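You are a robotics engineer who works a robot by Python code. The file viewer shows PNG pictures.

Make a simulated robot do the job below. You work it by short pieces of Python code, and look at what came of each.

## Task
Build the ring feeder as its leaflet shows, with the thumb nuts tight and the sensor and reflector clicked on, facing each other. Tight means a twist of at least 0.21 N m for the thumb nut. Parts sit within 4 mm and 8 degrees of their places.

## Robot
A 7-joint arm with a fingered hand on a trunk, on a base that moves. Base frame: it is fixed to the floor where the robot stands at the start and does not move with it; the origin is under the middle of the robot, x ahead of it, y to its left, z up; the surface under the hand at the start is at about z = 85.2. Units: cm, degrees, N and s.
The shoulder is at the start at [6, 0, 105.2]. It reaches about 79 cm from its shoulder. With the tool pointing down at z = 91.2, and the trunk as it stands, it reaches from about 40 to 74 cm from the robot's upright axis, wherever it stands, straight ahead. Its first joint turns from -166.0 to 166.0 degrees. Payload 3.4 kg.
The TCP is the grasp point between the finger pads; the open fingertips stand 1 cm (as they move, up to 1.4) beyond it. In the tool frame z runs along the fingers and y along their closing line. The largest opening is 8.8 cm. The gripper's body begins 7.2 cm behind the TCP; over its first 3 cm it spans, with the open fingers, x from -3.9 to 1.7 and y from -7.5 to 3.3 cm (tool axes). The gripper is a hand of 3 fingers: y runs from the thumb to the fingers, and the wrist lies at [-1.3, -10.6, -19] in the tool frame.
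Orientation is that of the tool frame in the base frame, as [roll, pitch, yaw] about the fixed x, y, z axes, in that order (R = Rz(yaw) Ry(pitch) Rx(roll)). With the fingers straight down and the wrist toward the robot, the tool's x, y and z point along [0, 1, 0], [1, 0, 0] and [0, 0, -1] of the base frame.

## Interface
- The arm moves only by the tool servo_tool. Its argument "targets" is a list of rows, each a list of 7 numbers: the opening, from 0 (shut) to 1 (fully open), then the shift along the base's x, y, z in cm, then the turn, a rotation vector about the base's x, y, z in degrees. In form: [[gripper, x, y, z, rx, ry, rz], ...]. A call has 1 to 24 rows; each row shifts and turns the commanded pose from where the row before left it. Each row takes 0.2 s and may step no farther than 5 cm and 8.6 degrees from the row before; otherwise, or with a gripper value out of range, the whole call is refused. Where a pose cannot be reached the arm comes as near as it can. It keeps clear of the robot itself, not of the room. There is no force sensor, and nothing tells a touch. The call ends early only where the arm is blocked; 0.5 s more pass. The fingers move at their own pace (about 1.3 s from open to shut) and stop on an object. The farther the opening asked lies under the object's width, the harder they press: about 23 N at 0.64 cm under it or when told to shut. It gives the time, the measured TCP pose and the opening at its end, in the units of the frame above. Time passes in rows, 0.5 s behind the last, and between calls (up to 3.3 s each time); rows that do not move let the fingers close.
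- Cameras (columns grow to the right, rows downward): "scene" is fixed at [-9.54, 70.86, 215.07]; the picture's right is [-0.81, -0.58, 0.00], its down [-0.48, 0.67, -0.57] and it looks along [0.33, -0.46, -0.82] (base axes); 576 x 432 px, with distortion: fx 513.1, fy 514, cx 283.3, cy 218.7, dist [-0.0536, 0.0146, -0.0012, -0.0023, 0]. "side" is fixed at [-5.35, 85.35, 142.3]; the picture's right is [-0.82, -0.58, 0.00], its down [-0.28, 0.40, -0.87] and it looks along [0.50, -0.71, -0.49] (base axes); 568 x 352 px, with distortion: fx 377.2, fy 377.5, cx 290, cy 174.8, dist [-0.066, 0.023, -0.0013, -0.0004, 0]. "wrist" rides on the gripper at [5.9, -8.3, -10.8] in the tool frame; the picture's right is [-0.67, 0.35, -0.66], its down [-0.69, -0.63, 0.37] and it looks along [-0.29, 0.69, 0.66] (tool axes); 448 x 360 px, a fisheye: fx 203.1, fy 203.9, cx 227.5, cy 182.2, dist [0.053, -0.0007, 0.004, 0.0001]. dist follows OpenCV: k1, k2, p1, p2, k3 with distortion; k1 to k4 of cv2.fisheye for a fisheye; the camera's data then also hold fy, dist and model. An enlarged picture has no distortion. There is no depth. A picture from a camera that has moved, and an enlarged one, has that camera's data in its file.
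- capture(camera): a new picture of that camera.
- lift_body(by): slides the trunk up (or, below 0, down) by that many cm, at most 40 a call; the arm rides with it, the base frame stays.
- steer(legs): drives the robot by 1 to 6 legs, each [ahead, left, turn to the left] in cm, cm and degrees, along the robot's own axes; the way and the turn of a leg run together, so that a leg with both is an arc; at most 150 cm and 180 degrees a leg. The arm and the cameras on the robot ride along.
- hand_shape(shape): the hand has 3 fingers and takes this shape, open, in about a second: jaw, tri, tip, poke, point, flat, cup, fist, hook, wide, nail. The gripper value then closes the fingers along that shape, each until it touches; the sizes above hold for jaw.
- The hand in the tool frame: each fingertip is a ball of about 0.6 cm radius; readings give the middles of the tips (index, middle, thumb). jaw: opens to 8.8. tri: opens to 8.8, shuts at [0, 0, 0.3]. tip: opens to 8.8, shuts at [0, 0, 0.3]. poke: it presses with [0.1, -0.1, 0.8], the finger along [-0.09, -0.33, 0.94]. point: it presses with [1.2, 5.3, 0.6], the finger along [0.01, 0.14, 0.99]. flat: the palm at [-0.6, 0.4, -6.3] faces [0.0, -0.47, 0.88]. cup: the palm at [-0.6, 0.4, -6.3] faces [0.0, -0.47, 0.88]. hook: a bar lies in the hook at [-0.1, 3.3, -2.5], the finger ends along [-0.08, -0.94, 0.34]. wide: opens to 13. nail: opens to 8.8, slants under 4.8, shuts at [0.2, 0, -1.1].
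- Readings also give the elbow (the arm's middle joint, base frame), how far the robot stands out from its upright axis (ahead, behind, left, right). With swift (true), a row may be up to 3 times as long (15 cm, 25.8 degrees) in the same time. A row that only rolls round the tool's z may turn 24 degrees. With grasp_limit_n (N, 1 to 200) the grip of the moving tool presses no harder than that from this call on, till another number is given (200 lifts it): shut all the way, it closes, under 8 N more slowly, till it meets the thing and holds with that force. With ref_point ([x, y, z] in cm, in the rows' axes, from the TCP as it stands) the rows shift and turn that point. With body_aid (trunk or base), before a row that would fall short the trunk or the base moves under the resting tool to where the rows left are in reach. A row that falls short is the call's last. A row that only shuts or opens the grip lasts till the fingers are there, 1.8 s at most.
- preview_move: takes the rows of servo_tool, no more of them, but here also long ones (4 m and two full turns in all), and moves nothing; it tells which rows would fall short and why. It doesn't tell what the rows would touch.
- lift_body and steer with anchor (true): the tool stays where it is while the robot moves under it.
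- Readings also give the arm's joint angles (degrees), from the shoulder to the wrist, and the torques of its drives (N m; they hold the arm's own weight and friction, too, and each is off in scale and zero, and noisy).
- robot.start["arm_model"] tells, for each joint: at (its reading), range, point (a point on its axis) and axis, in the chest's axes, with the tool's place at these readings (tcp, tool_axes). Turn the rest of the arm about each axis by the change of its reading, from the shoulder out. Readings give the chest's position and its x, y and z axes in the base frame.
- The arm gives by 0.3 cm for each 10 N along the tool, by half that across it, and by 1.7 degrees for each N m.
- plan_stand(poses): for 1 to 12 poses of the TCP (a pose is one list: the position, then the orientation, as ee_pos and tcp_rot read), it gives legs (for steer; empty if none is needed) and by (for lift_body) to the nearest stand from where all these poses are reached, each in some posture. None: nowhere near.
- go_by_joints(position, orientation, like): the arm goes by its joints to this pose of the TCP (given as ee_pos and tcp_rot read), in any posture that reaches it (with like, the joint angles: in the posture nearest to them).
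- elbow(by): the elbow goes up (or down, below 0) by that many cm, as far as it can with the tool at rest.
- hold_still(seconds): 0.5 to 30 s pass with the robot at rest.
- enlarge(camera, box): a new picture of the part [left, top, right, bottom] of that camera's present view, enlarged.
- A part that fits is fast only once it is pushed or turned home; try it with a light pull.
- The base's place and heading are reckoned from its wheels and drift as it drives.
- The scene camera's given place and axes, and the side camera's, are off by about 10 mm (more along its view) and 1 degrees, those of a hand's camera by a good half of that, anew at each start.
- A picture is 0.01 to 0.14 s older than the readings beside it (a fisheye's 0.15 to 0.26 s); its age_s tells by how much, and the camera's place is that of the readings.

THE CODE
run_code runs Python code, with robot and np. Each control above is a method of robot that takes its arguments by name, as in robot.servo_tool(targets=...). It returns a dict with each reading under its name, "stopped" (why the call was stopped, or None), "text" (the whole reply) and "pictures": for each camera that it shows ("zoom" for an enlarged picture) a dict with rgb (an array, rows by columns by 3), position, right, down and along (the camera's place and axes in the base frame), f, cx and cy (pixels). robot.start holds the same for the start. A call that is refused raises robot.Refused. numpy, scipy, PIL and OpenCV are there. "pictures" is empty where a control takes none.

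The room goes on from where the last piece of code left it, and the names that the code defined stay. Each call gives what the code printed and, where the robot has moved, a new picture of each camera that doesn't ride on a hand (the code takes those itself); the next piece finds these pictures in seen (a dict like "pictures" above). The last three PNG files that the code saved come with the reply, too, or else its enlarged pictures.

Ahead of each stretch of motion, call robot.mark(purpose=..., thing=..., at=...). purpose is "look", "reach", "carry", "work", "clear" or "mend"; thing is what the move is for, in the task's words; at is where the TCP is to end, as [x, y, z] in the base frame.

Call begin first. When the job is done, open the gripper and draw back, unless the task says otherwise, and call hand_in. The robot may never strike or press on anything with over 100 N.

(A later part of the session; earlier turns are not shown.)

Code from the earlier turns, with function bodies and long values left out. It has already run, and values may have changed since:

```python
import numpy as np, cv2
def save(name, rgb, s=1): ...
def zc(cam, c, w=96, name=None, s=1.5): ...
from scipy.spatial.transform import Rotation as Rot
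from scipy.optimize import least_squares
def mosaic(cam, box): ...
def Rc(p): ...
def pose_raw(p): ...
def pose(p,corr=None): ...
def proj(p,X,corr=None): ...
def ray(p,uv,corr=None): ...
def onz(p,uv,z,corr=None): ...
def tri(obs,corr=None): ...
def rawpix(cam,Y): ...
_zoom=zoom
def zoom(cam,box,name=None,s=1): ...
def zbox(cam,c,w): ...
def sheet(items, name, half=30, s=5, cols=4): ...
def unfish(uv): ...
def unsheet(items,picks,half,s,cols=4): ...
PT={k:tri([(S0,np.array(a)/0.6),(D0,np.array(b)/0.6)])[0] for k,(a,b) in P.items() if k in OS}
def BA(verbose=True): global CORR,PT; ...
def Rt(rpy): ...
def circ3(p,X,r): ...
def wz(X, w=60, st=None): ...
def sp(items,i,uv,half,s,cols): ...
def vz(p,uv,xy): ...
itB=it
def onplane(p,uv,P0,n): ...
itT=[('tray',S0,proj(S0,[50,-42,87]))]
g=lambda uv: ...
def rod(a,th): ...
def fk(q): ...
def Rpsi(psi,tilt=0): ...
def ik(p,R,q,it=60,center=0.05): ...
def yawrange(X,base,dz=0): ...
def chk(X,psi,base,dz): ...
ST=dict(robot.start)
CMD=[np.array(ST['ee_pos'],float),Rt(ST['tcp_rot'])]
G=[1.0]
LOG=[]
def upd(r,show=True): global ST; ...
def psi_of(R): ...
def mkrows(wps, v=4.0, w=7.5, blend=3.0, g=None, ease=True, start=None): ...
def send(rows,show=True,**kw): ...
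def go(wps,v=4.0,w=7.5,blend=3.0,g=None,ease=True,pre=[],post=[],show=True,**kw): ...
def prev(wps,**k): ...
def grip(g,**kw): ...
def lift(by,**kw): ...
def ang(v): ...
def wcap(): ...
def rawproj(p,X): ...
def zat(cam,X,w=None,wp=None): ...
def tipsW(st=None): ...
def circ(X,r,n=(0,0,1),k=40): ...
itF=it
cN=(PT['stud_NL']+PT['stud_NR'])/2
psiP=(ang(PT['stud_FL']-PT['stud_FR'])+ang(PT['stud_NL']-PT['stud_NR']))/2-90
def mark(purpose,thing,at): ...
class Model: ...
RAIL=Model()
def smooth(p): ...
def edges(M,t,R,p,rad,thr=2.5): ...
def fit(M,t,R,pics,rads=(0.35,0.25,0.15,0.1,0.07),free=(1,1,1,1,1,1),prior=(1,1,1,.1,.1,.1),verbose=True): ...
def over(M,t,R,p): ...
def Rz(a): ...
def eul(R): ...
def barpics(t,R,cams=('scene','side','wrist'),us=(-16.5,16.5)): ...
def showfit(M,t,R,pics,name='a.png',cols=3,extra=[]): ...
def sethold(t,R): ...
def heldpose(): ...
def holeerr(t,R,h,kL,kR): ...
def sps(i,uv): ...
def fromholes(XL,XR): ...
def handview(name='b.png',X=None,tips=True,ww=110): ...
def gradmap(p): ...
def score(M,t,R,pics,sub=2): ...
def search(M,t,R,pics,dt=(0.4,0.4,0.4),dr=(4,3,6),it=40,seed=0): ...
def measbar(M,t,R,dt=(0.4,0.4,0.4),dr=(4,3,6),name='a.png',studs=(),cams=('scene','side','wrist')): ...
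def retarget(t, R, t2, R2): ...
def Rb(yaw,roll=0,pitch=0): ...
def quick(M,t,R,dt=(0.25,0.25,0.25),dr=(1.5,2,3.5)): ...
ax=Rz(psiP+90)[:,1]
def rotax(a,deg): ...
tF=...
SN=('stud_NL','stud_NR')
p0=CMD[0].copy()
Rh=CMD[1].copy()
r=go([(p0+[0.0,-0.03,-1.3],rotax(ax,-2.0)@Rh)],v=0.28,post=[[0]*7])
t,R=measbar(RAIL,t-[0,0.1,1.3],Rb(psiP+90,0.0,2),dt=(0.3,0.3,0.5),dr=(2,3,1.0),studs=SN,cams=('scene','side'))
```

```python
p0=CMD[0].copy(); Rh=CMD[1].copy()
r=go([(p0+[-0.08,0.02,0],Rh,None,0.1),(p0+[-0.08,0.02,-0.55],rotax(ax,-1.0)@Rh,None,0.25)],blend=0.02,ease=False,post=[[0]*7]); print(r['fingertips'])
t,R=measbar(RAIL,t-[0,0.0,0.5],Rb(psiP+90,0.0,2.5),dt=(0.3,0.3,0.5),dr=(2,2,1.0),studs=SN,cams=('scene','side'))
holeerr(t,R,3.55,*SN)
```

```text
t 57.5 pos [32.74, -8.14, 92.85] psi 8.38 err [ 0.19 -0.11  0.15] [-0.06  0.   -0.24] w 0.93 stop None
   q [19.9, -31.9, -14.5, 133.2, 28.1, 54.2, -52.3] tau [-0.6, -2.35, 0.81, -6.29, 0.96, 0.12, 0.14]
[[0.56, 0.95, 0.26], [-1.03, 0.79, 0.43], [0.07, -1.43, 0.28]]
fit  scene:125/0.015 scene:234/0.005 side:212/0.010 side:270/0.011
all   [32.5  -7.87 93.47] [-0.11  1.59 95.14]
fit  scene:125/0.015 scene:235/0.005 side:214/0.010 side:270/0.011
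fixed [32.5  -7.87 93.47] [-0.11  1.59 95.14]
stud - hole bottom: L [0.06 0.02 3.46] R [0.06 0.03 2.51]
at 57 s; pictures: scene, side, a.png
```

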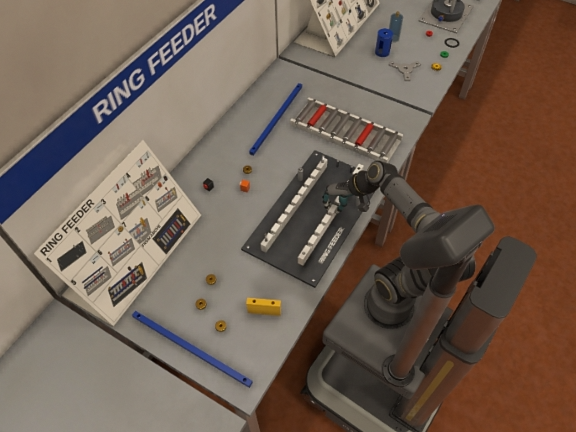

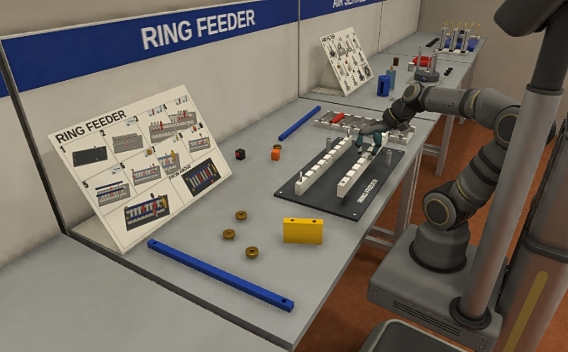

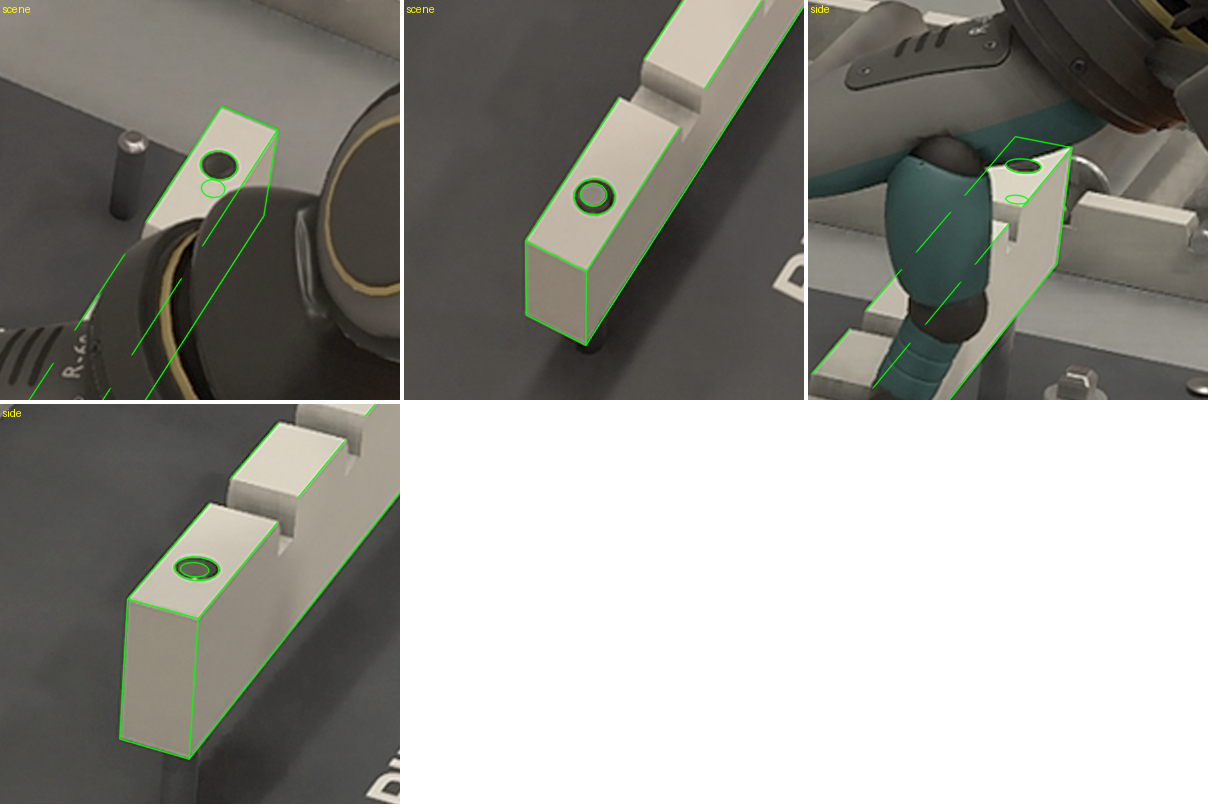

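```python
p0=CMD[0].copy(); Rh=CMD[1].copy()
r=go([(p0+[0.06,-0.03,-0.3],Rh,None,0.2),(p0+[0.05,-0.05,-1.0],Rh,None,0.3)],blend=0.02,ease=False,post=[[0]*7]); print(r['fingertips'])
t,R=measbar(RAIL,t-[0,0.05,0.9],Rb(psiP+90,0.0,0.5),dt=(0.3,0.3,0.6),dr=(2,2.5,1.0),studs=SN,cams=('scene','side'))
holeerr(t,R,3.55,*SN)
```

```text
t 58.6 pos [32.84, -8.18, 91.86] psi 8.39 err [ 0.24 -0.1   0.16] [ 0.02  0.12 -0.23] w 0.93 stop None
   q [19.5, -31.2, -15.2, 134.5, 28.7, 52.6, -53.6] tau [-0.02, -2.87, 0.64, -6.94, 0.85, -0.48, 0.1]
[[0.56, 0.95, 0.26], [-1.03, 0.79, 0.43], [0.07, -1.43, 0.28]]
fit  scene:122/0.019 scene:237/0.007 side:201/0.012 side:278/0.012
all   [32.61 -7.91 92.37] [ 0.59  2.11 95.29]
fit  scene:126/0.020 scene:238/0.007 side:200/0.012 side:282/0.011
fixed [32.61 -7.91 92.38] [ 0.59  2.13 95.28]
stud - hole bottom: L [0.04 0.11 4.72] R [-0.05  0.11  3.44]
at 59 s; pictures: scene, side, a.png
```

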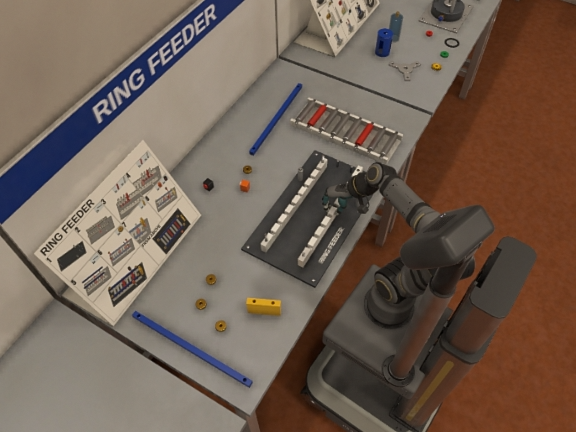

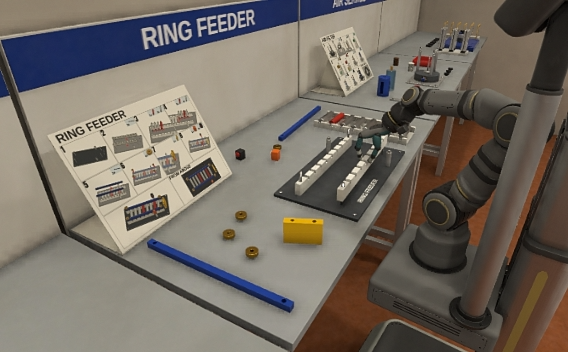

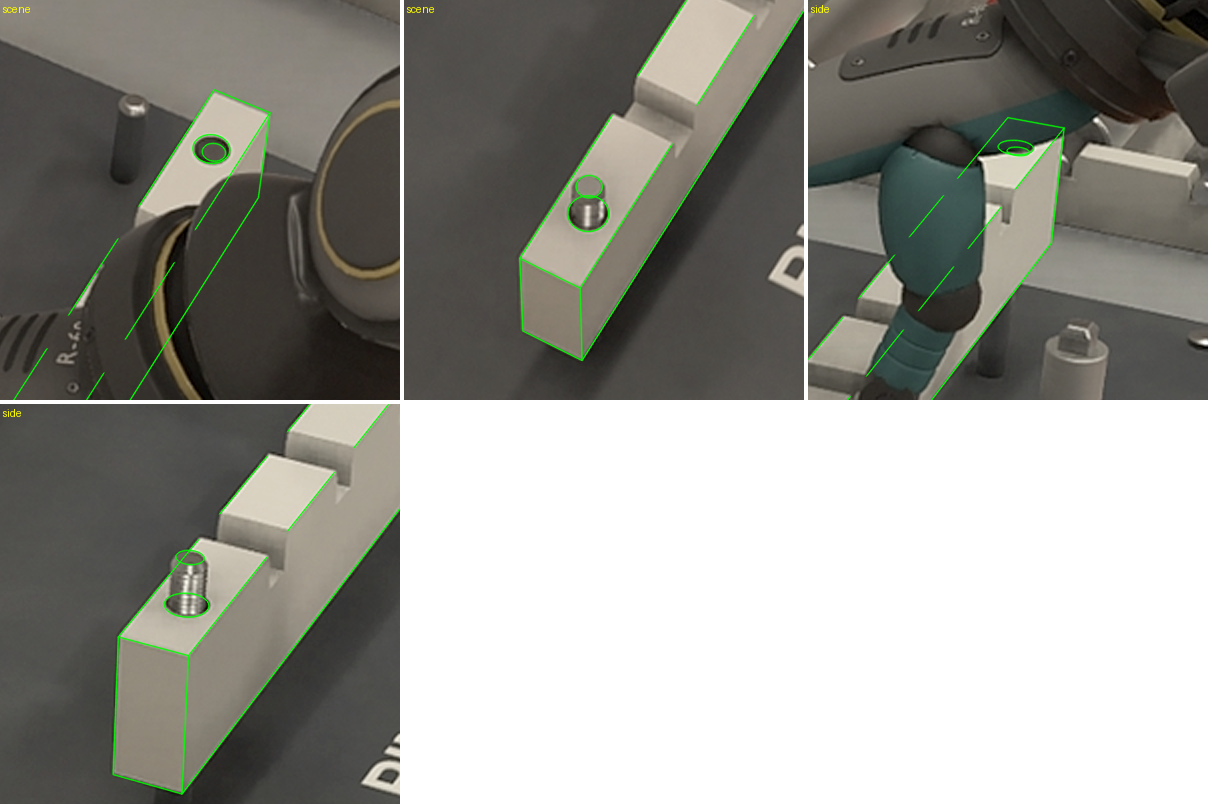

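```python
p0=CMD[0].copy(); Rh=CMD[1].copy()
r=go([(p0+[-0.04,0.0,-0.5],Rh,None,0.3),(p0+[-0.02,0.0,-2.9],Rh,None,0.6)],blend=0.02); print(r['fingertips'])
t,R=measbar(RAIL,np.array([cN[0],cN[1],89.8]),Rb(psiP+90,0.0,0.5),dt=(0.2,0.2,0.8),dr=(2,2.5,0.5),studs=SN,cams=('scene','side'))
holeerr(t,R,3.55,*SN)
```

```text
t 60.4 pos [32.77, -8.3, 88.94] psi 8.39 err [ 0.19 -0.22  0.14] [-0.08  0.1  -0.23] w 0.93 stop None
   q [19.7, -29.9, -15.8, 138.7, 31.3, 48.3, -58.2] tau [-0.38, -1.93, 0.56, -5.89, 0.73, -0.36, 0.08]
[[0.56, 0.95, 0.26], [-1.03, 0.79, 0.43], [0.15, -1.4, 0.24]]
fit  scene:130/0.010 scene:228/0.005 side:210/0.007 side:273/0.007
all   [32.57 -7.9  89.68] [ 0.38  0.   95.21]
fit  scene:130/0.010 scene:230/0.005 side:209/0.007 side:276/0.008
fixed [32.57 -7.9  89.68] [ 0.39  0.   95.21]
stud - hole bottom: L [ 0.06 -0.05  6.78] R [ 0.01 -0.03  6.78]
at 60 s; pictures: scene, side, a.png
```

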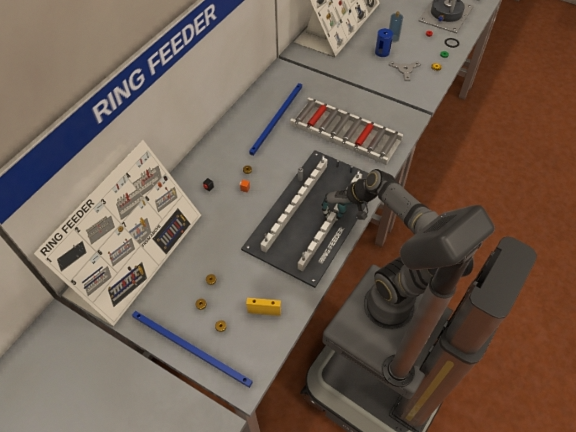

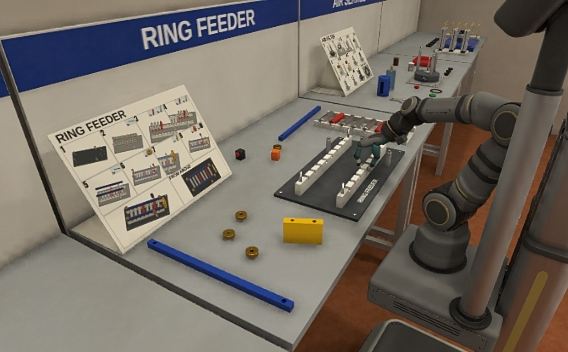

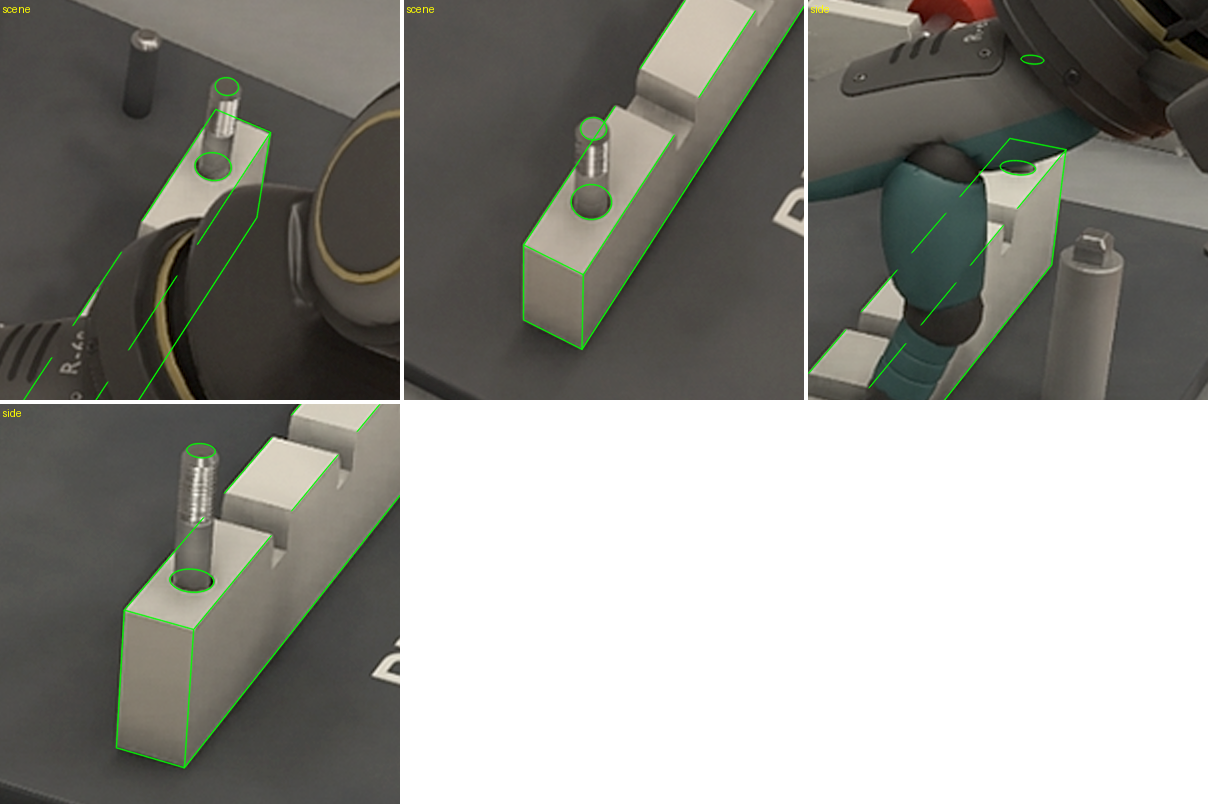

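```python
tN,RN=t,R
st1=[l for l in LOG if l['time_s']==5.5][0]; Rh1=Rt(st1['tcp_rot'])
for k,a,b in [('DIP',(127,218),(733,188)),('PIP',(95,143),(708,72)),('tip',(184,251),(792,242)),('thumbIP',(472,335),(1078,228)),('thumbMCP',(505,225),(1112,55))]:
    X,e=tri([sp(itF,0,a,100,3,2),sp(itF,1,b,100,3,2)]); print(k,Rh1.T@(X-np.array(st1['ee_pos'])),e)
# roller centres with the present calibration
g=lambda uv: sp(itT,0,uv,370,2,1)
gB=lambda i,uv: sp(itB,i,uv,150,2,2)
NE=[tri([gB(*a),gB(*b)])[0] for a,b in [((0,(182,293)),(1,(800,297))),((0,(322,349)),(1,(929,322))),((0,(462,406)),(1,(1060,347))),((2,(119,800)),(3,(718,853))),((2,(272,861)),(3,(867,882))),((2,(426,923)),(3,(1019,912)))]]
print(np.array(NE))
for base,dz in (((2,-25),-5),((1,-23),-5)):
  for k,X,psi in [('r0',(65.5,-42,87.3),5),('r0up',(65.5,-42,92),5),('r7',(33.5,-45,87.3),5),('p1',(37.5,6.6,89.3),-85),('p1up',(37.5,6.6,94),-85),('p4',(38.5,-5.4,89.3),-85),('p8',(40,-21.3,89.3),-85),('barA',(72.8,-34.9,86.3),9),('barF',(44.9,-6.8,90.8),5),('barN',(32.6,-7.9,90.8),5)]: print(base,dz,k,chk(X,psi,base,dz))
```

```text
DIP [ 1.05  3.31 -0.78] [0.052, 0.052]
PIP [ 1.36  3.52 -2.97] [0.061, 0.061]
tip [0.49 2.58 0.29] [0.002, 0.002]
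thumbIP [ 0.58 -3.17 -1.29] [0.098, 0.098]
thumbMCP [ 0.41 -3.8  -4.44] [0.172, 0.172]
[[ 64.85 -35.23  87.08]
 [ 60.27 -35.69  87.08]
 [ 55.71 -36.07  87.13]
 [ 42.06 -37.39  87.07]
 [ 37.45 -37.87  87.06]
 [ 32.88 -38.34  87.05]]
(2, -25) -5 r0 OK  d=51.1 q=[ 29.  46.  12.  69.  15.  34. -39.] elbow=[ 27. -35. 116.]
(2, -25) -5 r0up OK  d=51.9 q=[ 28.  43.  10.  65.  15.  40. -36.] elbow=[ 26. -34. 117.]
(2, -25) -5 r7 OK  d=27.4 q=[  51.   -1.   -5.  138.   57.   39. -105.] elbow=[ 10. -27. 126.]
(2, -25) -5 p1 OK  d=50.8 q=[-89.  56. -57.  70.  14.  96. 122.] elbow=[ 11.  -2. 113.]
(2, -25) -5 p1up OK  d=51.7 q=[-88.  52. -57.  66.  11. 102. 121.] elbow=[ 12.  -3. 115.]
(2, -25) -5 p4 OK  d=42.0 q=[-96.  41. -65. 100.   4.  78. 115.] elbow=[  9.  -6. 119.]
(2, -25) -5 p8 OK  d=33.9 q=[-50.   9. -26. 122. -34.  68. 127.] elbow=[ 14. -21. 126.]
(2, -25) -5 barA OK  d=56.2 q=[ 16.  64.   8.  39.  10.  44. -29.] elbow=[ 32. -31. 109.]
(2, -25) -5 barF OK  d=32.3 q=[-38.   2.  -7. 126. -41.  24.  61.] elbow=[ 12. -23. 126.]
(2, -25) -5 barN BAD d=23.3 q=[-31. -22.  14. 147. -39.  30.  71.] elbow=[  2. -28. 126.]
(1, -23) -5 r0 OK  d=52.8 q=[ 30.  51.  12.  61.  14.  37. -39.] elbow=[ 27. -34. 114.]
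(1, -23) -5 r0up OK  d=53.5 q=[ 29.  48.  10.  57.  14.  44. -37.] elbow=[ 26. -33. 115.]
(1, -23) -5 r7 OK  d=29.6 q=[  58.    3.    2.  133.   56.   39. -105.] elbow=[ 10. -27. 126.]
(1, -23) -5 p1 OK  d=49.7 q=[-89.  55. -59.  75.  13.  93. 119.] elbow=[ 10.  -1. 114.]
(1, -23) -5 p1up OK  d=50.6 q=[-89.  50. -59.  71.  10.  99. 118.] elbow=[ 11.  -2. 115.]
(1, -23) -5 p4 OK  d=41.3 q=[-94.  39. -64. 102.   1.  76. 115.] elbow=[  9.  -5. 120.]
(1, -23) -5 p8 OK  d=34.0 q=[-45.   9. -25. 122. -35.  66. 125.] elbow=[ 13. -19. 125.]
(1, -23) -5 barA OK  d=57.5 q=[ 16.  77.   7.  14.  10.  55. -29.] elbow=[ 32. -30. 103.]
(1, -23) -5 barF OK  d=32.2 q=[-33.   2.  -6. 126. -38.  21.  54.] elbow=[ 11. -21. 126.]
(1, -23) -5 barN BAD d=23.3 q=[-28. -24.  12. 147. -36.  27.  63.] elbow=[  0. -26. 125.]
at 60 s; pictures: none, as the robot has not moved
```

```python
pS=zoom('scene',[330,110,500,280],'a.png',1.6); pS2=zoom('scene',[280,300,480,432],'b.png',1.6); pD=zoom('side',[330,120,520,300],'c.png',1.6)
for base in ((3.5,-27.5),):
  for dz in (-15,-10):
    for k,X,psi,tl in [('r0',(65.5,-42,87.3),5,8),('r7',(33.5,-45,87.3),5,8),('p1',(37.5,6.6,89.3),95,8),('p8',(40,-21.3,89.3),95,8),('p8up',(40,-21.3,95),95,8),('barA',(72.8,-34.9,86.3),9,0),('barF',(44.9,-6.8,90.8),5,0)]:
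        p=np.array(X,float)-[base[0],base[1],105.2+dz]; az=np.degrees(np.arctan2(p[1],p[0]-6))
        q,e,a=ik(p,Rpsi(psi,tl),np.radians([-az,10,0,100,0,30,0.]),150); ps=fk(q)[2]
        print(dz,k,round(e,2),round(np.linalg.norm(ps[5]-ps[1]),1),np.degrees(q).round())
```

```text
-15 r0 0.0 48.3 [ 31.  29.  13.  80.  23.  32. -42.]
-15 r7 0.0 26.9 [ 33. -24. -24. 139.  41.  48. -86.]
-15 p1 0.0 40.4 [-24.   8.  12. 105.  48.  52. -85.]
-15 p8 0.0 37.3 [  13.    1.    1.  113.   43.   84. -118.]
-15 p8up 0.0 40.1 [   1.   -2.  -10.  106.   42.   91. -111.]
-15 barA 0.0 56.0 [ 13.  53.   6.  40.   9.  53. -24.]
-15 barF 0.0 36.7 [-39.  -6.  -2. 115. -29.  42.  48.]
-10 r0 0.0 47.1 [ 34.  33.  18.  84.  24.  25. -46.]
-10 r7 0.0 24.6 [  31.  -18.  -28.  144.   51.   42. -100.]
-10 p1 0.0 38.7 [-17.  13.  19. 110.  51.  45. -93.]
-10 p8 0.0 35.4 [  26.    5.   15.  118.   43.   76. -124.]
-10 p8up 0.0 37.6 [  11.    0.   -1.  113.   43.   85. -118.]
-10 barA 0.0 54.9 [ 14.  53.   7.  49.  10.  44. -26.]
-10 barF 0.0 34.3 [-40.  -3.  -3. 121. -35.  34.  56.]
at 60 s; pictures: a.png, b.png, c.png
```

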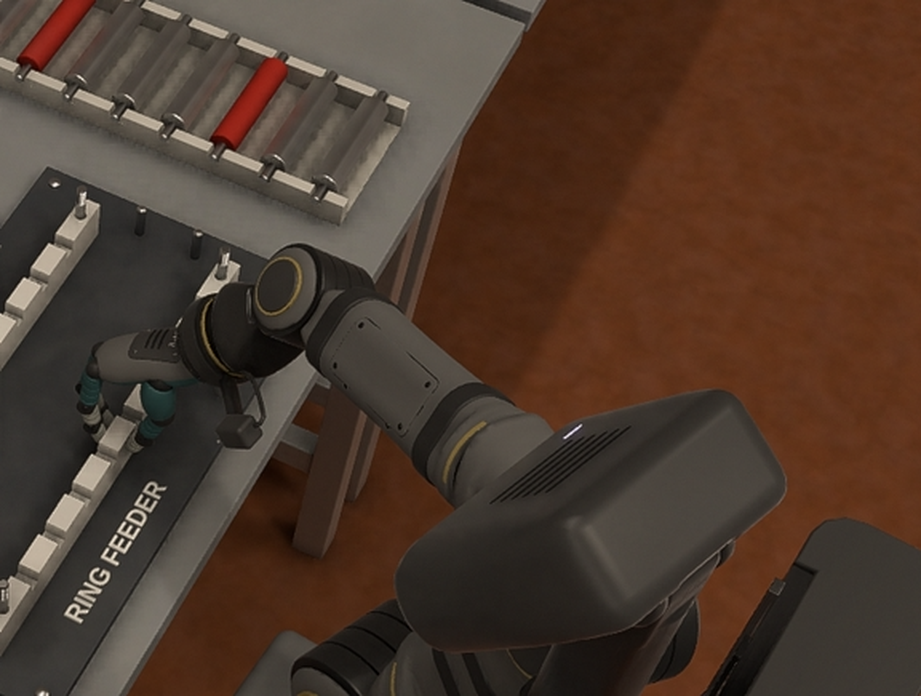

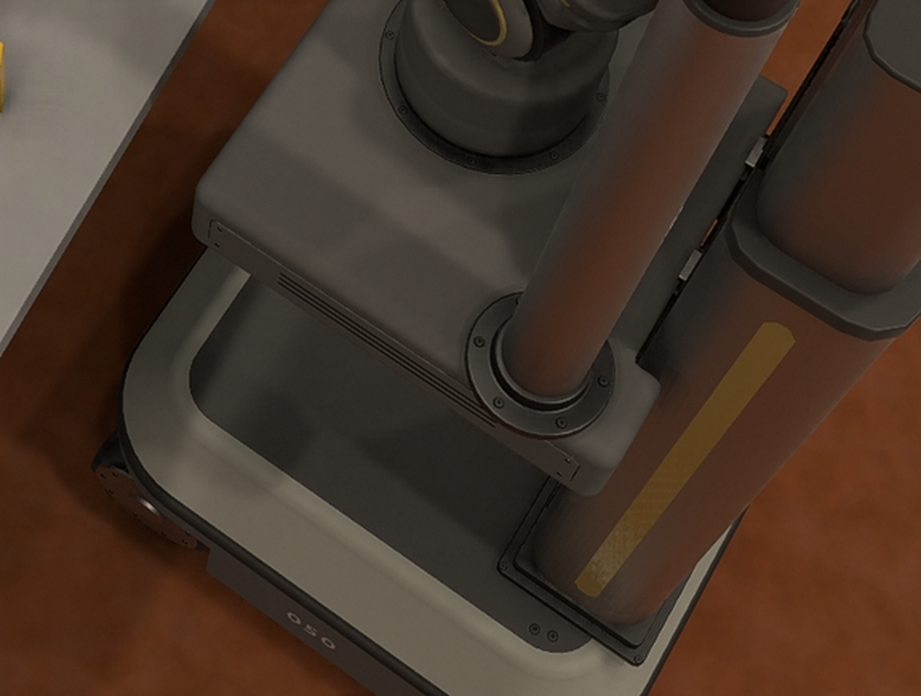

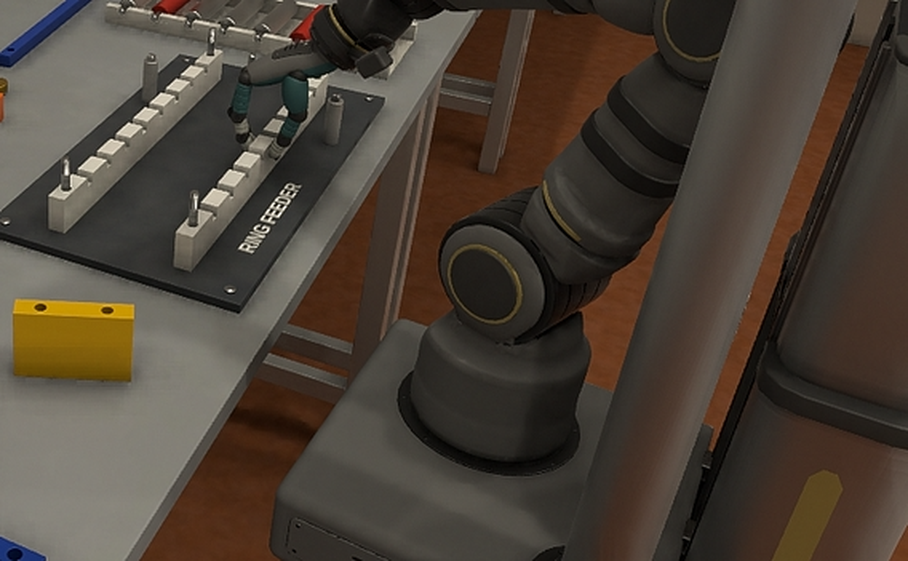

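```python
leg=onz(pS,np.array((321,558))/1.6,0); print('leg',leg,onz(pS,np.array((292,547))/1.6,0))
assert leg[0]>29.5
p0=CMD[0].copy(); mark('clear','second rail',(p0[0]+1.5,p0[1],96.5))
r=grip(0.34,show=False)
r=go([((p0[0],p0[1],92.5),CMD[1],None,2.5),((p0[0]+1.5,p0[1],96.5),Rpsi(psiP,8))],w=5)
mark('reach','first roller',(33.5,-45,87.3))
r=robot.steer(legs=[[3.5,-27.5,0]]); print(r['text']); upd(r,False)
```

```text
leg [ 32.28 -62.8    0.  ] [ 35.92 -62.14   0.  ]
t 63.6 pos [34.23, -8.16, 96.68] psi 5.21 err [ 0.15 -0.08  0.18] [-0.12  0.19  0.07] w 2.88 stop None
   q [31.9, -36.1, -1.9, 131.1, 32.6, 52.2, -51.7] tau [0.48, -1.22, 0.23, -5.47, 0.22, -0.28, 0.09]
time_s: 65.8
ee_pos: [37.68, -35.23, 96.76]
tcp_rot: [171.9, -0.1, 95.4]
width: 2.88
shape: jaw
fingertips: [[0.5, 2.08, 0.3], [-1.0, 2.11, 0.34], [-0.02, -2.22, 0.21]]
joint angles: [31.9, -36.2, -1.9, 131.2, 32.6, 52.3, -51.7]
joint torques: [0.13, -0.91, -0.03, -5.19, 0.31, -0.35, 0.04]
elbow: [-1.39, -20.58, 113.22]
trunk travel left (down, up): [-37.5, 21.5]
robot x, y, heading: [3.38, -26.92, 0.1]
stands out: [39.1, 25.2, 25.9, 25.8]
chest position: [3.46, -27.1, 90.11]
chest axes: [[1.0, 0.0032, 0.0009], [-0.0032, 1.0, -0.0004], [-0.0009, 0.0004, 1.0]]
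at 66 s; pictures: scene, side
```

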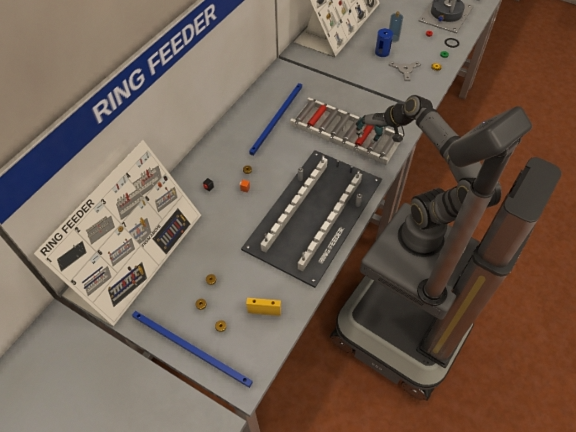

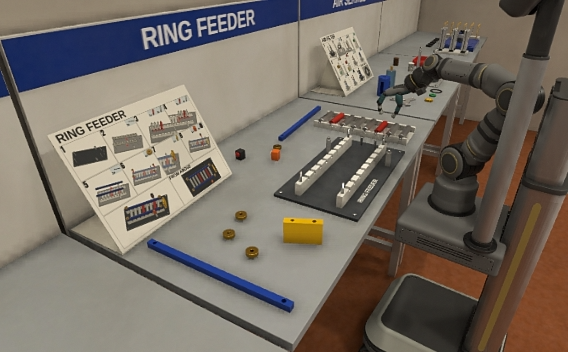

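```python
wp=wcap(); save('a.png',wp['rgb'],2.5)
def visible(wp,X):
    u=rawproj(wp,X); return np.linalg.norm(u-[227.5,182.2])<235 and 12<u[1]<348 and 12<u[0]<436
LM=['scr_FR','scr_NR','scr_FL','stud_FR','stud_NR','stud_FL','pinF','pinN','postF','barA_L','barA_R','nut1']
def lmsheet(keys,name='b.png',cols=4,half=100,s=1.5):
    wp=wcap(); it=[]
    for k in keys:
        if not visible(wp,PT[k]): continue
        p=zat('wrist',PT[k],50,wp); rr={'scr':0.5,'stu':0.3,'pin':0.22,'pos':0.25,'bar':0.485,'nut':0.43,'sto':0.475}[k[:3]]
        it.append((k,p,proj(p,PT[k]),[proj(p,circ(PT[k],rr))]))
    sheet(it,name,half=75,s=2,cols=cols); return it
itL=lmsheet(LM)
handview('c.png')
```

```text
at 66 s; pictures: a.png, b.png, c.png
```

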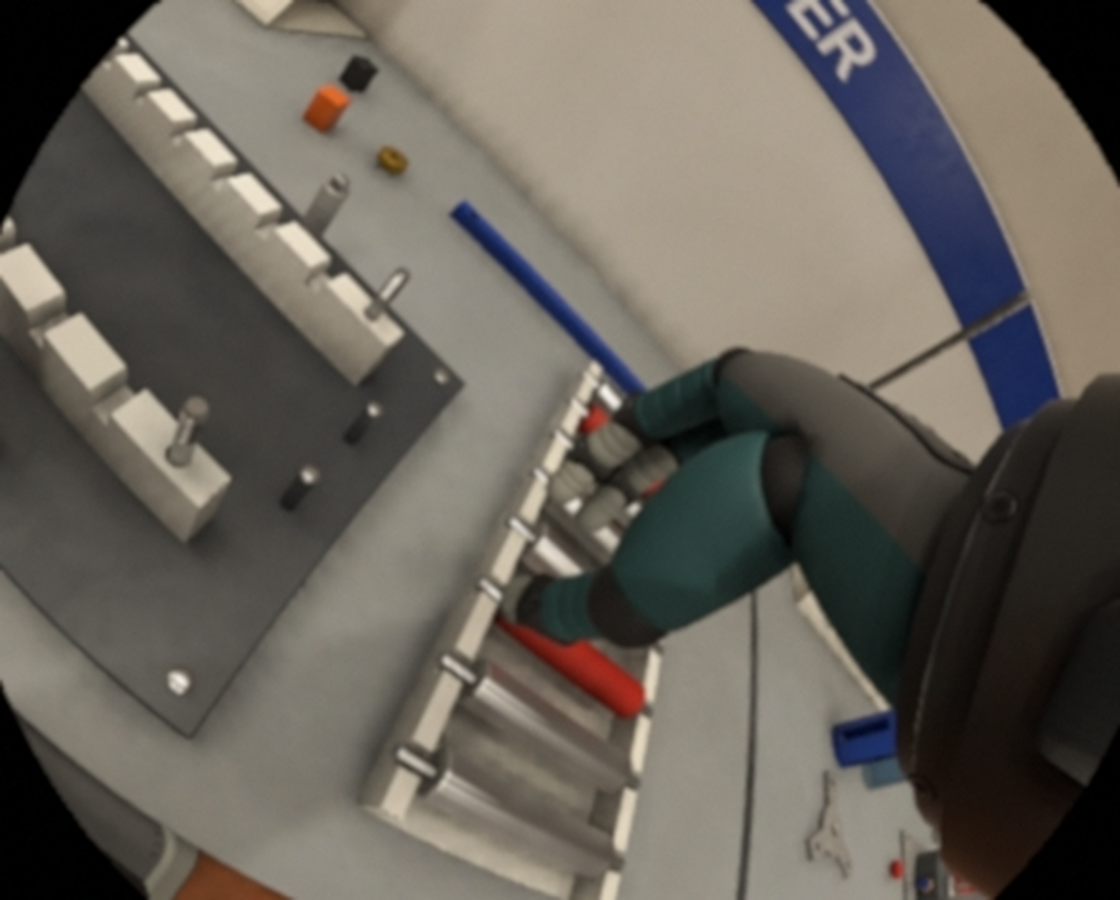

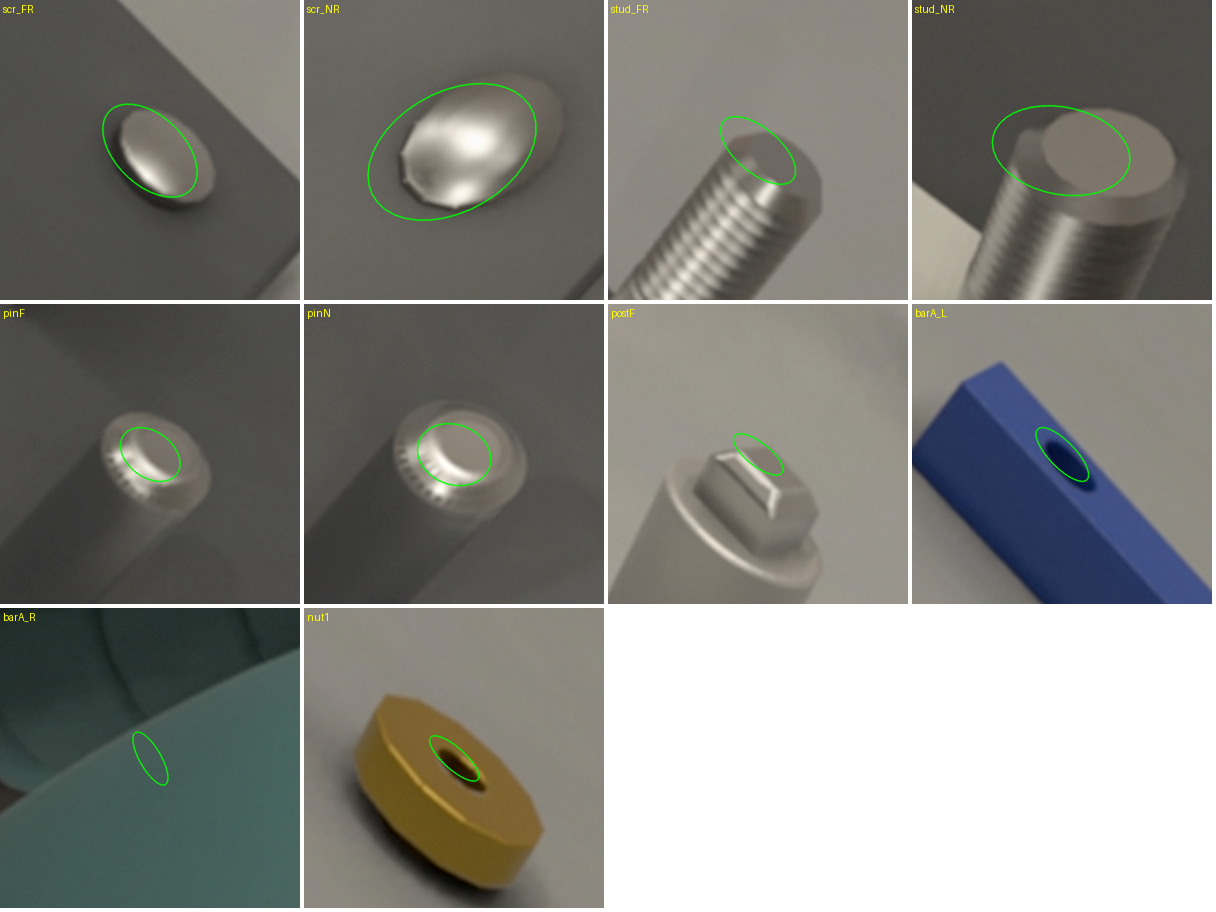

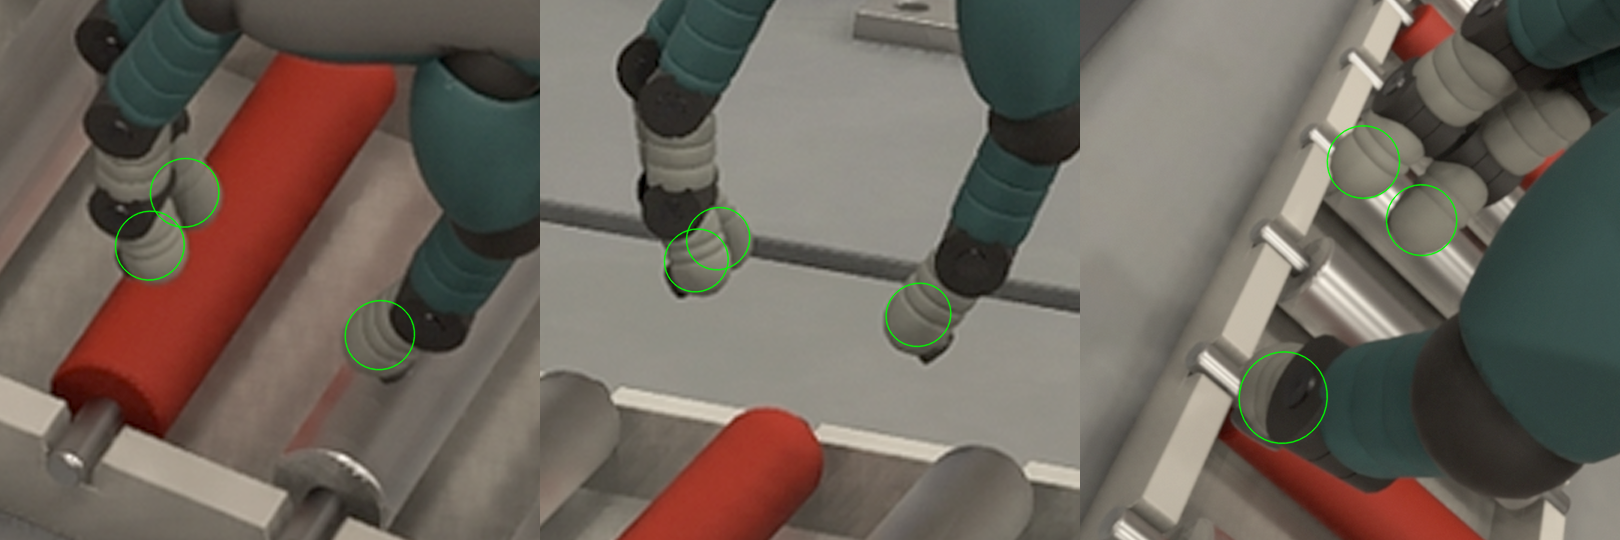

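```python
def regist(obs,sig=(0.5,0.5,0.12,0.15,0.15,1.0)):
    c=np.array(ST['ee_pos'])
    def res(x):
        D=Rot.from_rotvec(np.radians(x[3:])).as_matrix(); r=[]
        for k,(p,uv) in obs.items():
            t,d=ray(p,uv); t=D@(t-c)+c+x[:3]; d=D@d; X=PT[k] if isinstance(k,str) else np.array(k); L=np.linalg.norm(X-t)
            r+=list(np.cross(d,X-t)/np.hypot(0.025,0.0008*L))
        return np.concatenate([r,x/np.array(sig)])
    sol=least_squares(res,np.zeros(6),loss='soft_l1'); print('shift',sol.x[:3],'rot',sol.x[3:],'res',np.linalg.norm(sol.fun[:-6].reshape(-1,3),axis=1))
    return sol.x
o=unsheet(itL,{'scr_FR':(168,156),'scr_NR':(483,140),'stud_FR':(770,158),'stud_NR':(1108,153),'pinF':(162,452),'pinN':(469,441),'postF':(766,467),'barA_L':(1070,466),'nut1':(460,769)},75,2,4)
x=regist(o)
itR=[]
for i in range(3,8):
    X=np.array([64.85,-35.23,87.07])+i*4.586*np.array([-np.cos(np.radians(5.5)),-np.sin(np.radians(5.5)),0])
    p=zat('wrist',X,50,wp); itR.append((i,p,proj(p,X),[proj(p,circ(X,0.35,n=Rz(5.3)[:,1]))]))
for i in range(5,8):
    X=np.array([64.85,-35.23,87.07])+i*4.586*np.array([-np.cos(np.radians(5.5)),-np.sin(np.radians(5.5)),0])-13.6*Rz(5.3)[:,1]
    p=zat('wrist',X,50,wp); itR.append((i,p,proj(p,X),[proj(p,circ(X,0.35,n=Rz(5.3)[:,1]))]))
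sheet(itR,'a.png',half=150,s=1,cols=4)
```

```text
shift [-0.17  0.04  0.04] rot [ 0.19 -0.03  0.03] res [1.7  0.92 0.42 1.76 1.39 2.76 1.24 1.24 0.24]
at 66 s; pictures: a.png
```

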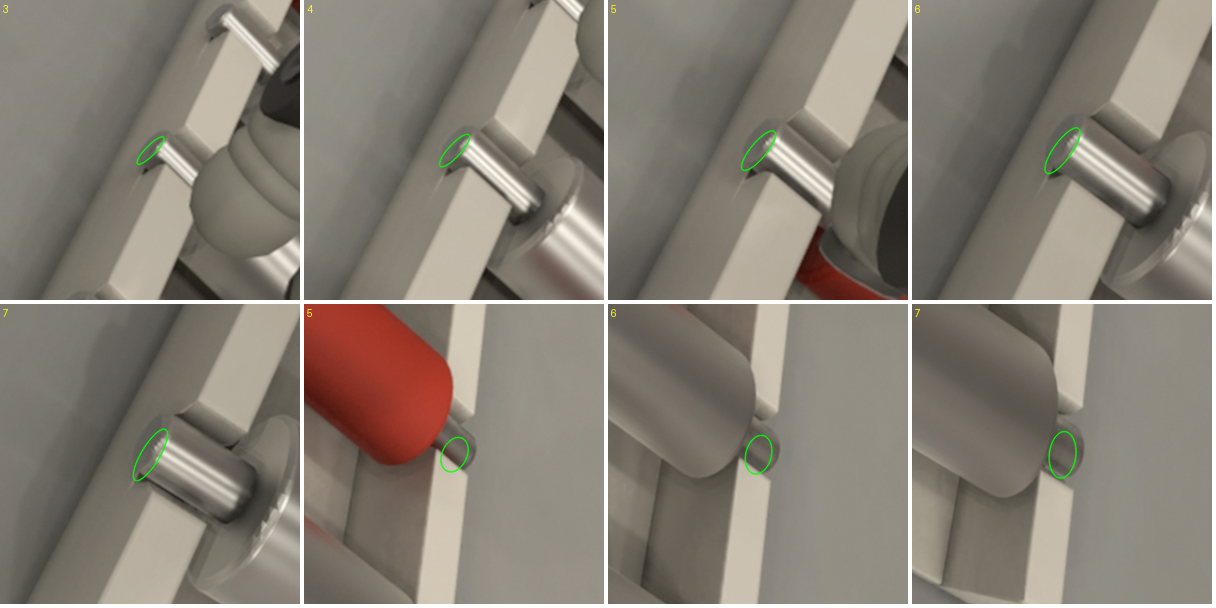

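```python
DR=np.zeros(3); DYAW=[0.0]; DC=np.zeros(3)
def toW(x): return Rz(DYAW[0])@(np.array(x,float)-DC)+DC+DR
_upd=upd
def upd(r,show=True):
    if not r.get('_w'):
        r=dict(r); r['_w']=True; r['raw_pos']=r['ee_pos']; r['raw_rot']=r['tcp_rot']
        r['ee_pos']=[round(float(v),2) for v in toW(r['ee_pos'])]; r['tcp_rot']=[r['tcp_rot'][0],r['tcp_rot'][1],r['tcp_rot'][2]+DYAW[0]]
    return _upd(r,show)
def fixw(p):
    if p['cam']=='wrist':
        p['position']=toW(p['position'])
        for k in ('right','down','along'): p[k]=Rz(DYAW[0])@p[k]
    return p
def zoom(cam,box,name=None,s=1):
    z=_zoom(cam,box,name,s); z['cam']=cam; return fixw(z)
def wcap():
    p=robot.capture(camera='wrist')['pictures']['wrist']; p['cam']='wrist'; return fixw(p)
def send(rows,show=True,**kw):
    k=int(np.ceil(len(rows)/24)); m=int(np.ceil(len(rows)/k)); Q=Rz(-DYAW[0])
    for i in range(0,len(rows),m):
        ch=rows[i:i+m]
        r=robot.servo_tool(targets=[[float(x[0])]+[float(v) for v in Q@np.array(x[1:4],float)]+[float(v) for v in Q@np.array(x[4:],float)] for x in ch],**kw)
        for x in ch:
            CMD[0]=CMD[0]+np.array(x[1:4]); CMD[1]=Rot.from_rotvec(np.radians(x[4:])).as_matrix()@CMD[1]; G[0]=x[0]
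        r=upd(r,show and i+m>=len(rows))
        if r['stopped']:
            print('STOPPED:',r['text']); raise RuntimeError('stopped')
    return r
DR[:]=x[:3]; DC[:]=ST['ee_pos']; DYAW[0]=0.0
r=upd(ST,False); CMD[0]=np.array(r['ee_pos']); CMD[1]=Rz(0.15)@Rpsi(psiP,8); print(CMD[0])
psiT=5.35
ROL=[np.array([64.87,-35.22,87.07])+i*4.578*np.array([-np.cos(np.radians(5.55)),-np.sin(np.radians(5.55)),0])-6.8*Rz(psiT)[:,1] for i in range(8)]
print(np.array(ROL))
psiS=5.2; uS=Rz(psiS)[:,1]; cS=(tF+tN)/2
SLOT=[np.array([cS[0],cS[1],89.05])+(14-4*i)*uS for i in range(8)]; print(np.array(SLOT))
RH=np.array([-0.1,-0.12,0.15])
def hand_for(X,Rh,off): return np.array(X)-Rh@np.array(off)
Rpick=Rpsi(psiT,8); Rplace=Rpsi(psiS+90,8)
def roller_model(t,R,p):
    M=Model(); c=R.T@(pose(p)[0]-t); d=np.hypot(c[1],c[2]); e=np.array([0,c[1],c[2]])/d; f=np.cross([1,0,0],e)
    for r_,x0,x1 in ((1.1,-4.9,4.9),(0.35,5.3,6.7),(0.35,-6.7,-5.3)):
        for s in (-1,1):
            n=e*r_/d+s*f*np.sqrt(1-(r_/d)**2); M.seg(r_*n+[x0,0,0],r_*n+[x1,0,0],e,e,step=0.2)
    for s in (-1,1):
        for r_,xx in ((1.1,5.0),(0.35,6.8)):
            if c[0]*s>xx: M.circle((s*xx,0,0),r_,n=(s,0,0),k=24)
            else:
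                a=np.linspace(-1.4,1.4,13); pts=[np.array([s*xx,0,0])+r_*(np.cos(b)*e+np.sin(b)*f) for b in a]
                for a_,b_ in zip(pts[:-1],pts[1:]): M.seg(a_,b_,e,e,step=1,w=0.7)
    return M.done()
def fitm(mf,t,R,pics,rads=(0.3,0.2,0.15,0.1),free=(1,1,1,1,1,1)):
    t=np.array(t,float); R=R.copy(); fr=np.array(free,bool)
    for rad in rads:
        Ms=[mf(t,R,p) for p in pics]; E=[(p,M)+edges(M,t,R,p,rad) for p,M in zip(pics,Ms)]; E=[e for e in E if len(e[2])]
        def res(y):
            x=np.zeros(6); x[fr]=y; R2=R@Rot.from_rotvec(x[3:]).as_matrix()
            return np.concatenate([np.sum((proj(p,M.X[i]@R2.T+t+x[:3])-q)*n,1)/sc*M.W[i] for p,M,i,q,n,sc in E]+[0.02*y/np.array((1,1,1,.1,.1,.1))[fr]])
        sol=least_squares(res,np.zeros(fr.sum()),loss='cauchy',f_scale=max(0.02,rad/6))
        x=np.zeros(6); x[fr]=sol.x; t=t+x[:3]; R=R@Rot.from_rotvec(x[3:]).as_matrix()
    r=sol.fun; o=0; s=''
    for p,M,i,q,n,sc in E: s+=f" {p['cam']}:{len(i)}/{np.median(np.abs(r[o:o+len(i)])):.3f}"; o+=len(i)
    print('fit',s); return t,R
def measroller(t,R,name='a.png',wrist=True):
    pics=[zat('scene',t),zat('side',t)]; ctr=[t,t]
    if wrist:
        wp=wcap()
        for s in (-1,1): X=t+R@[5*s,0,0]; pics.append(zat('wrist',X,110,wp)); ctr.append(X)
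    t,R=fitm(roller_model,t,R,pics,rads=(0.4,0.3,0.2,0.15,0.1),free=(1,1,1,0,1,1)); print('roller',t,eul(R))
    it=[(p['cam'],p,proj(p,X),over(roller_model(t,R,p),t,R,p)) for p,X in zip(pics,ctr)]
    if name: sheet(it,name,half=200,s=1,cols=4)
    return t,R
def reach_roller(i,first=False):
    P_=hand_for(ROL[i],Rpick,RH); mark('reach','roller',P_)
    if first: wps=[(P_+[0,0,5],Rpick,0.34),(P_,Rpick,None,1.8)]
    else:
        p0=CMD[0].copy(); wps=[((p0[0],p0[1],94.8),CMD[1],None,3),((P_[0],P_[1],94.6),Rpick,None,4.6),(P_,Rpick,None,2.2)]
    return go(wps,w=8.2,blend=2.5)
r=reach_roller(7,True)
handview('b.png')
t,R=measroller(ROL[7],Rz(psiT+90))
```

```text
[ 37.51 -35.19  96.8 ]
[[ 65.5  -41.99  87.07]
 [ 60.95 -42.43  87.07]
 [ 56.39 -42.88  87.07]
 [ 51.83 -43.32  87.07]
 [ 47.28 -43.76  87.07]
 [ 42.72 -44.2   87.07]
 [ 38.16 -44.65  87.07]
 [ 33.61 -45.09  87.07]]
[[ 37.45   6.57  89.05]
 [ 37.81   2.59  89.05]
 [ 38.17  -1.39  89.05]
 [ 38.53  -5.38  89.05]
 [ 38.9   -9.36  89.05]
 [ 39.26 -13.34  89.05]
 [ 39.62 -17.33  89.05]
 [ 39.99 -21.31  89.05]]
t 67.7 pos [33.71, -45.0, 87.23] psi 5.41 err [ 0.01 -0.02 -0.01] [-0.09 -0.11  0.05] w 2.87 stop None
   q [27.4, -23.2, -28.8, 137.6, 39.7, 46.4, -85.3] tau [-0.64, -1.92, 1.63, -3.76, 0.35, 0.0, 0.05]
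fit  scene:125/0.025 side:140/0.026 wrist:49/0.020 wrist:57/0.020
roller [ 33.49 -44.77  87.22] [ 0.    0.41 96.16]
at 68 s; pictures: scene, side, b.png, a.png
```

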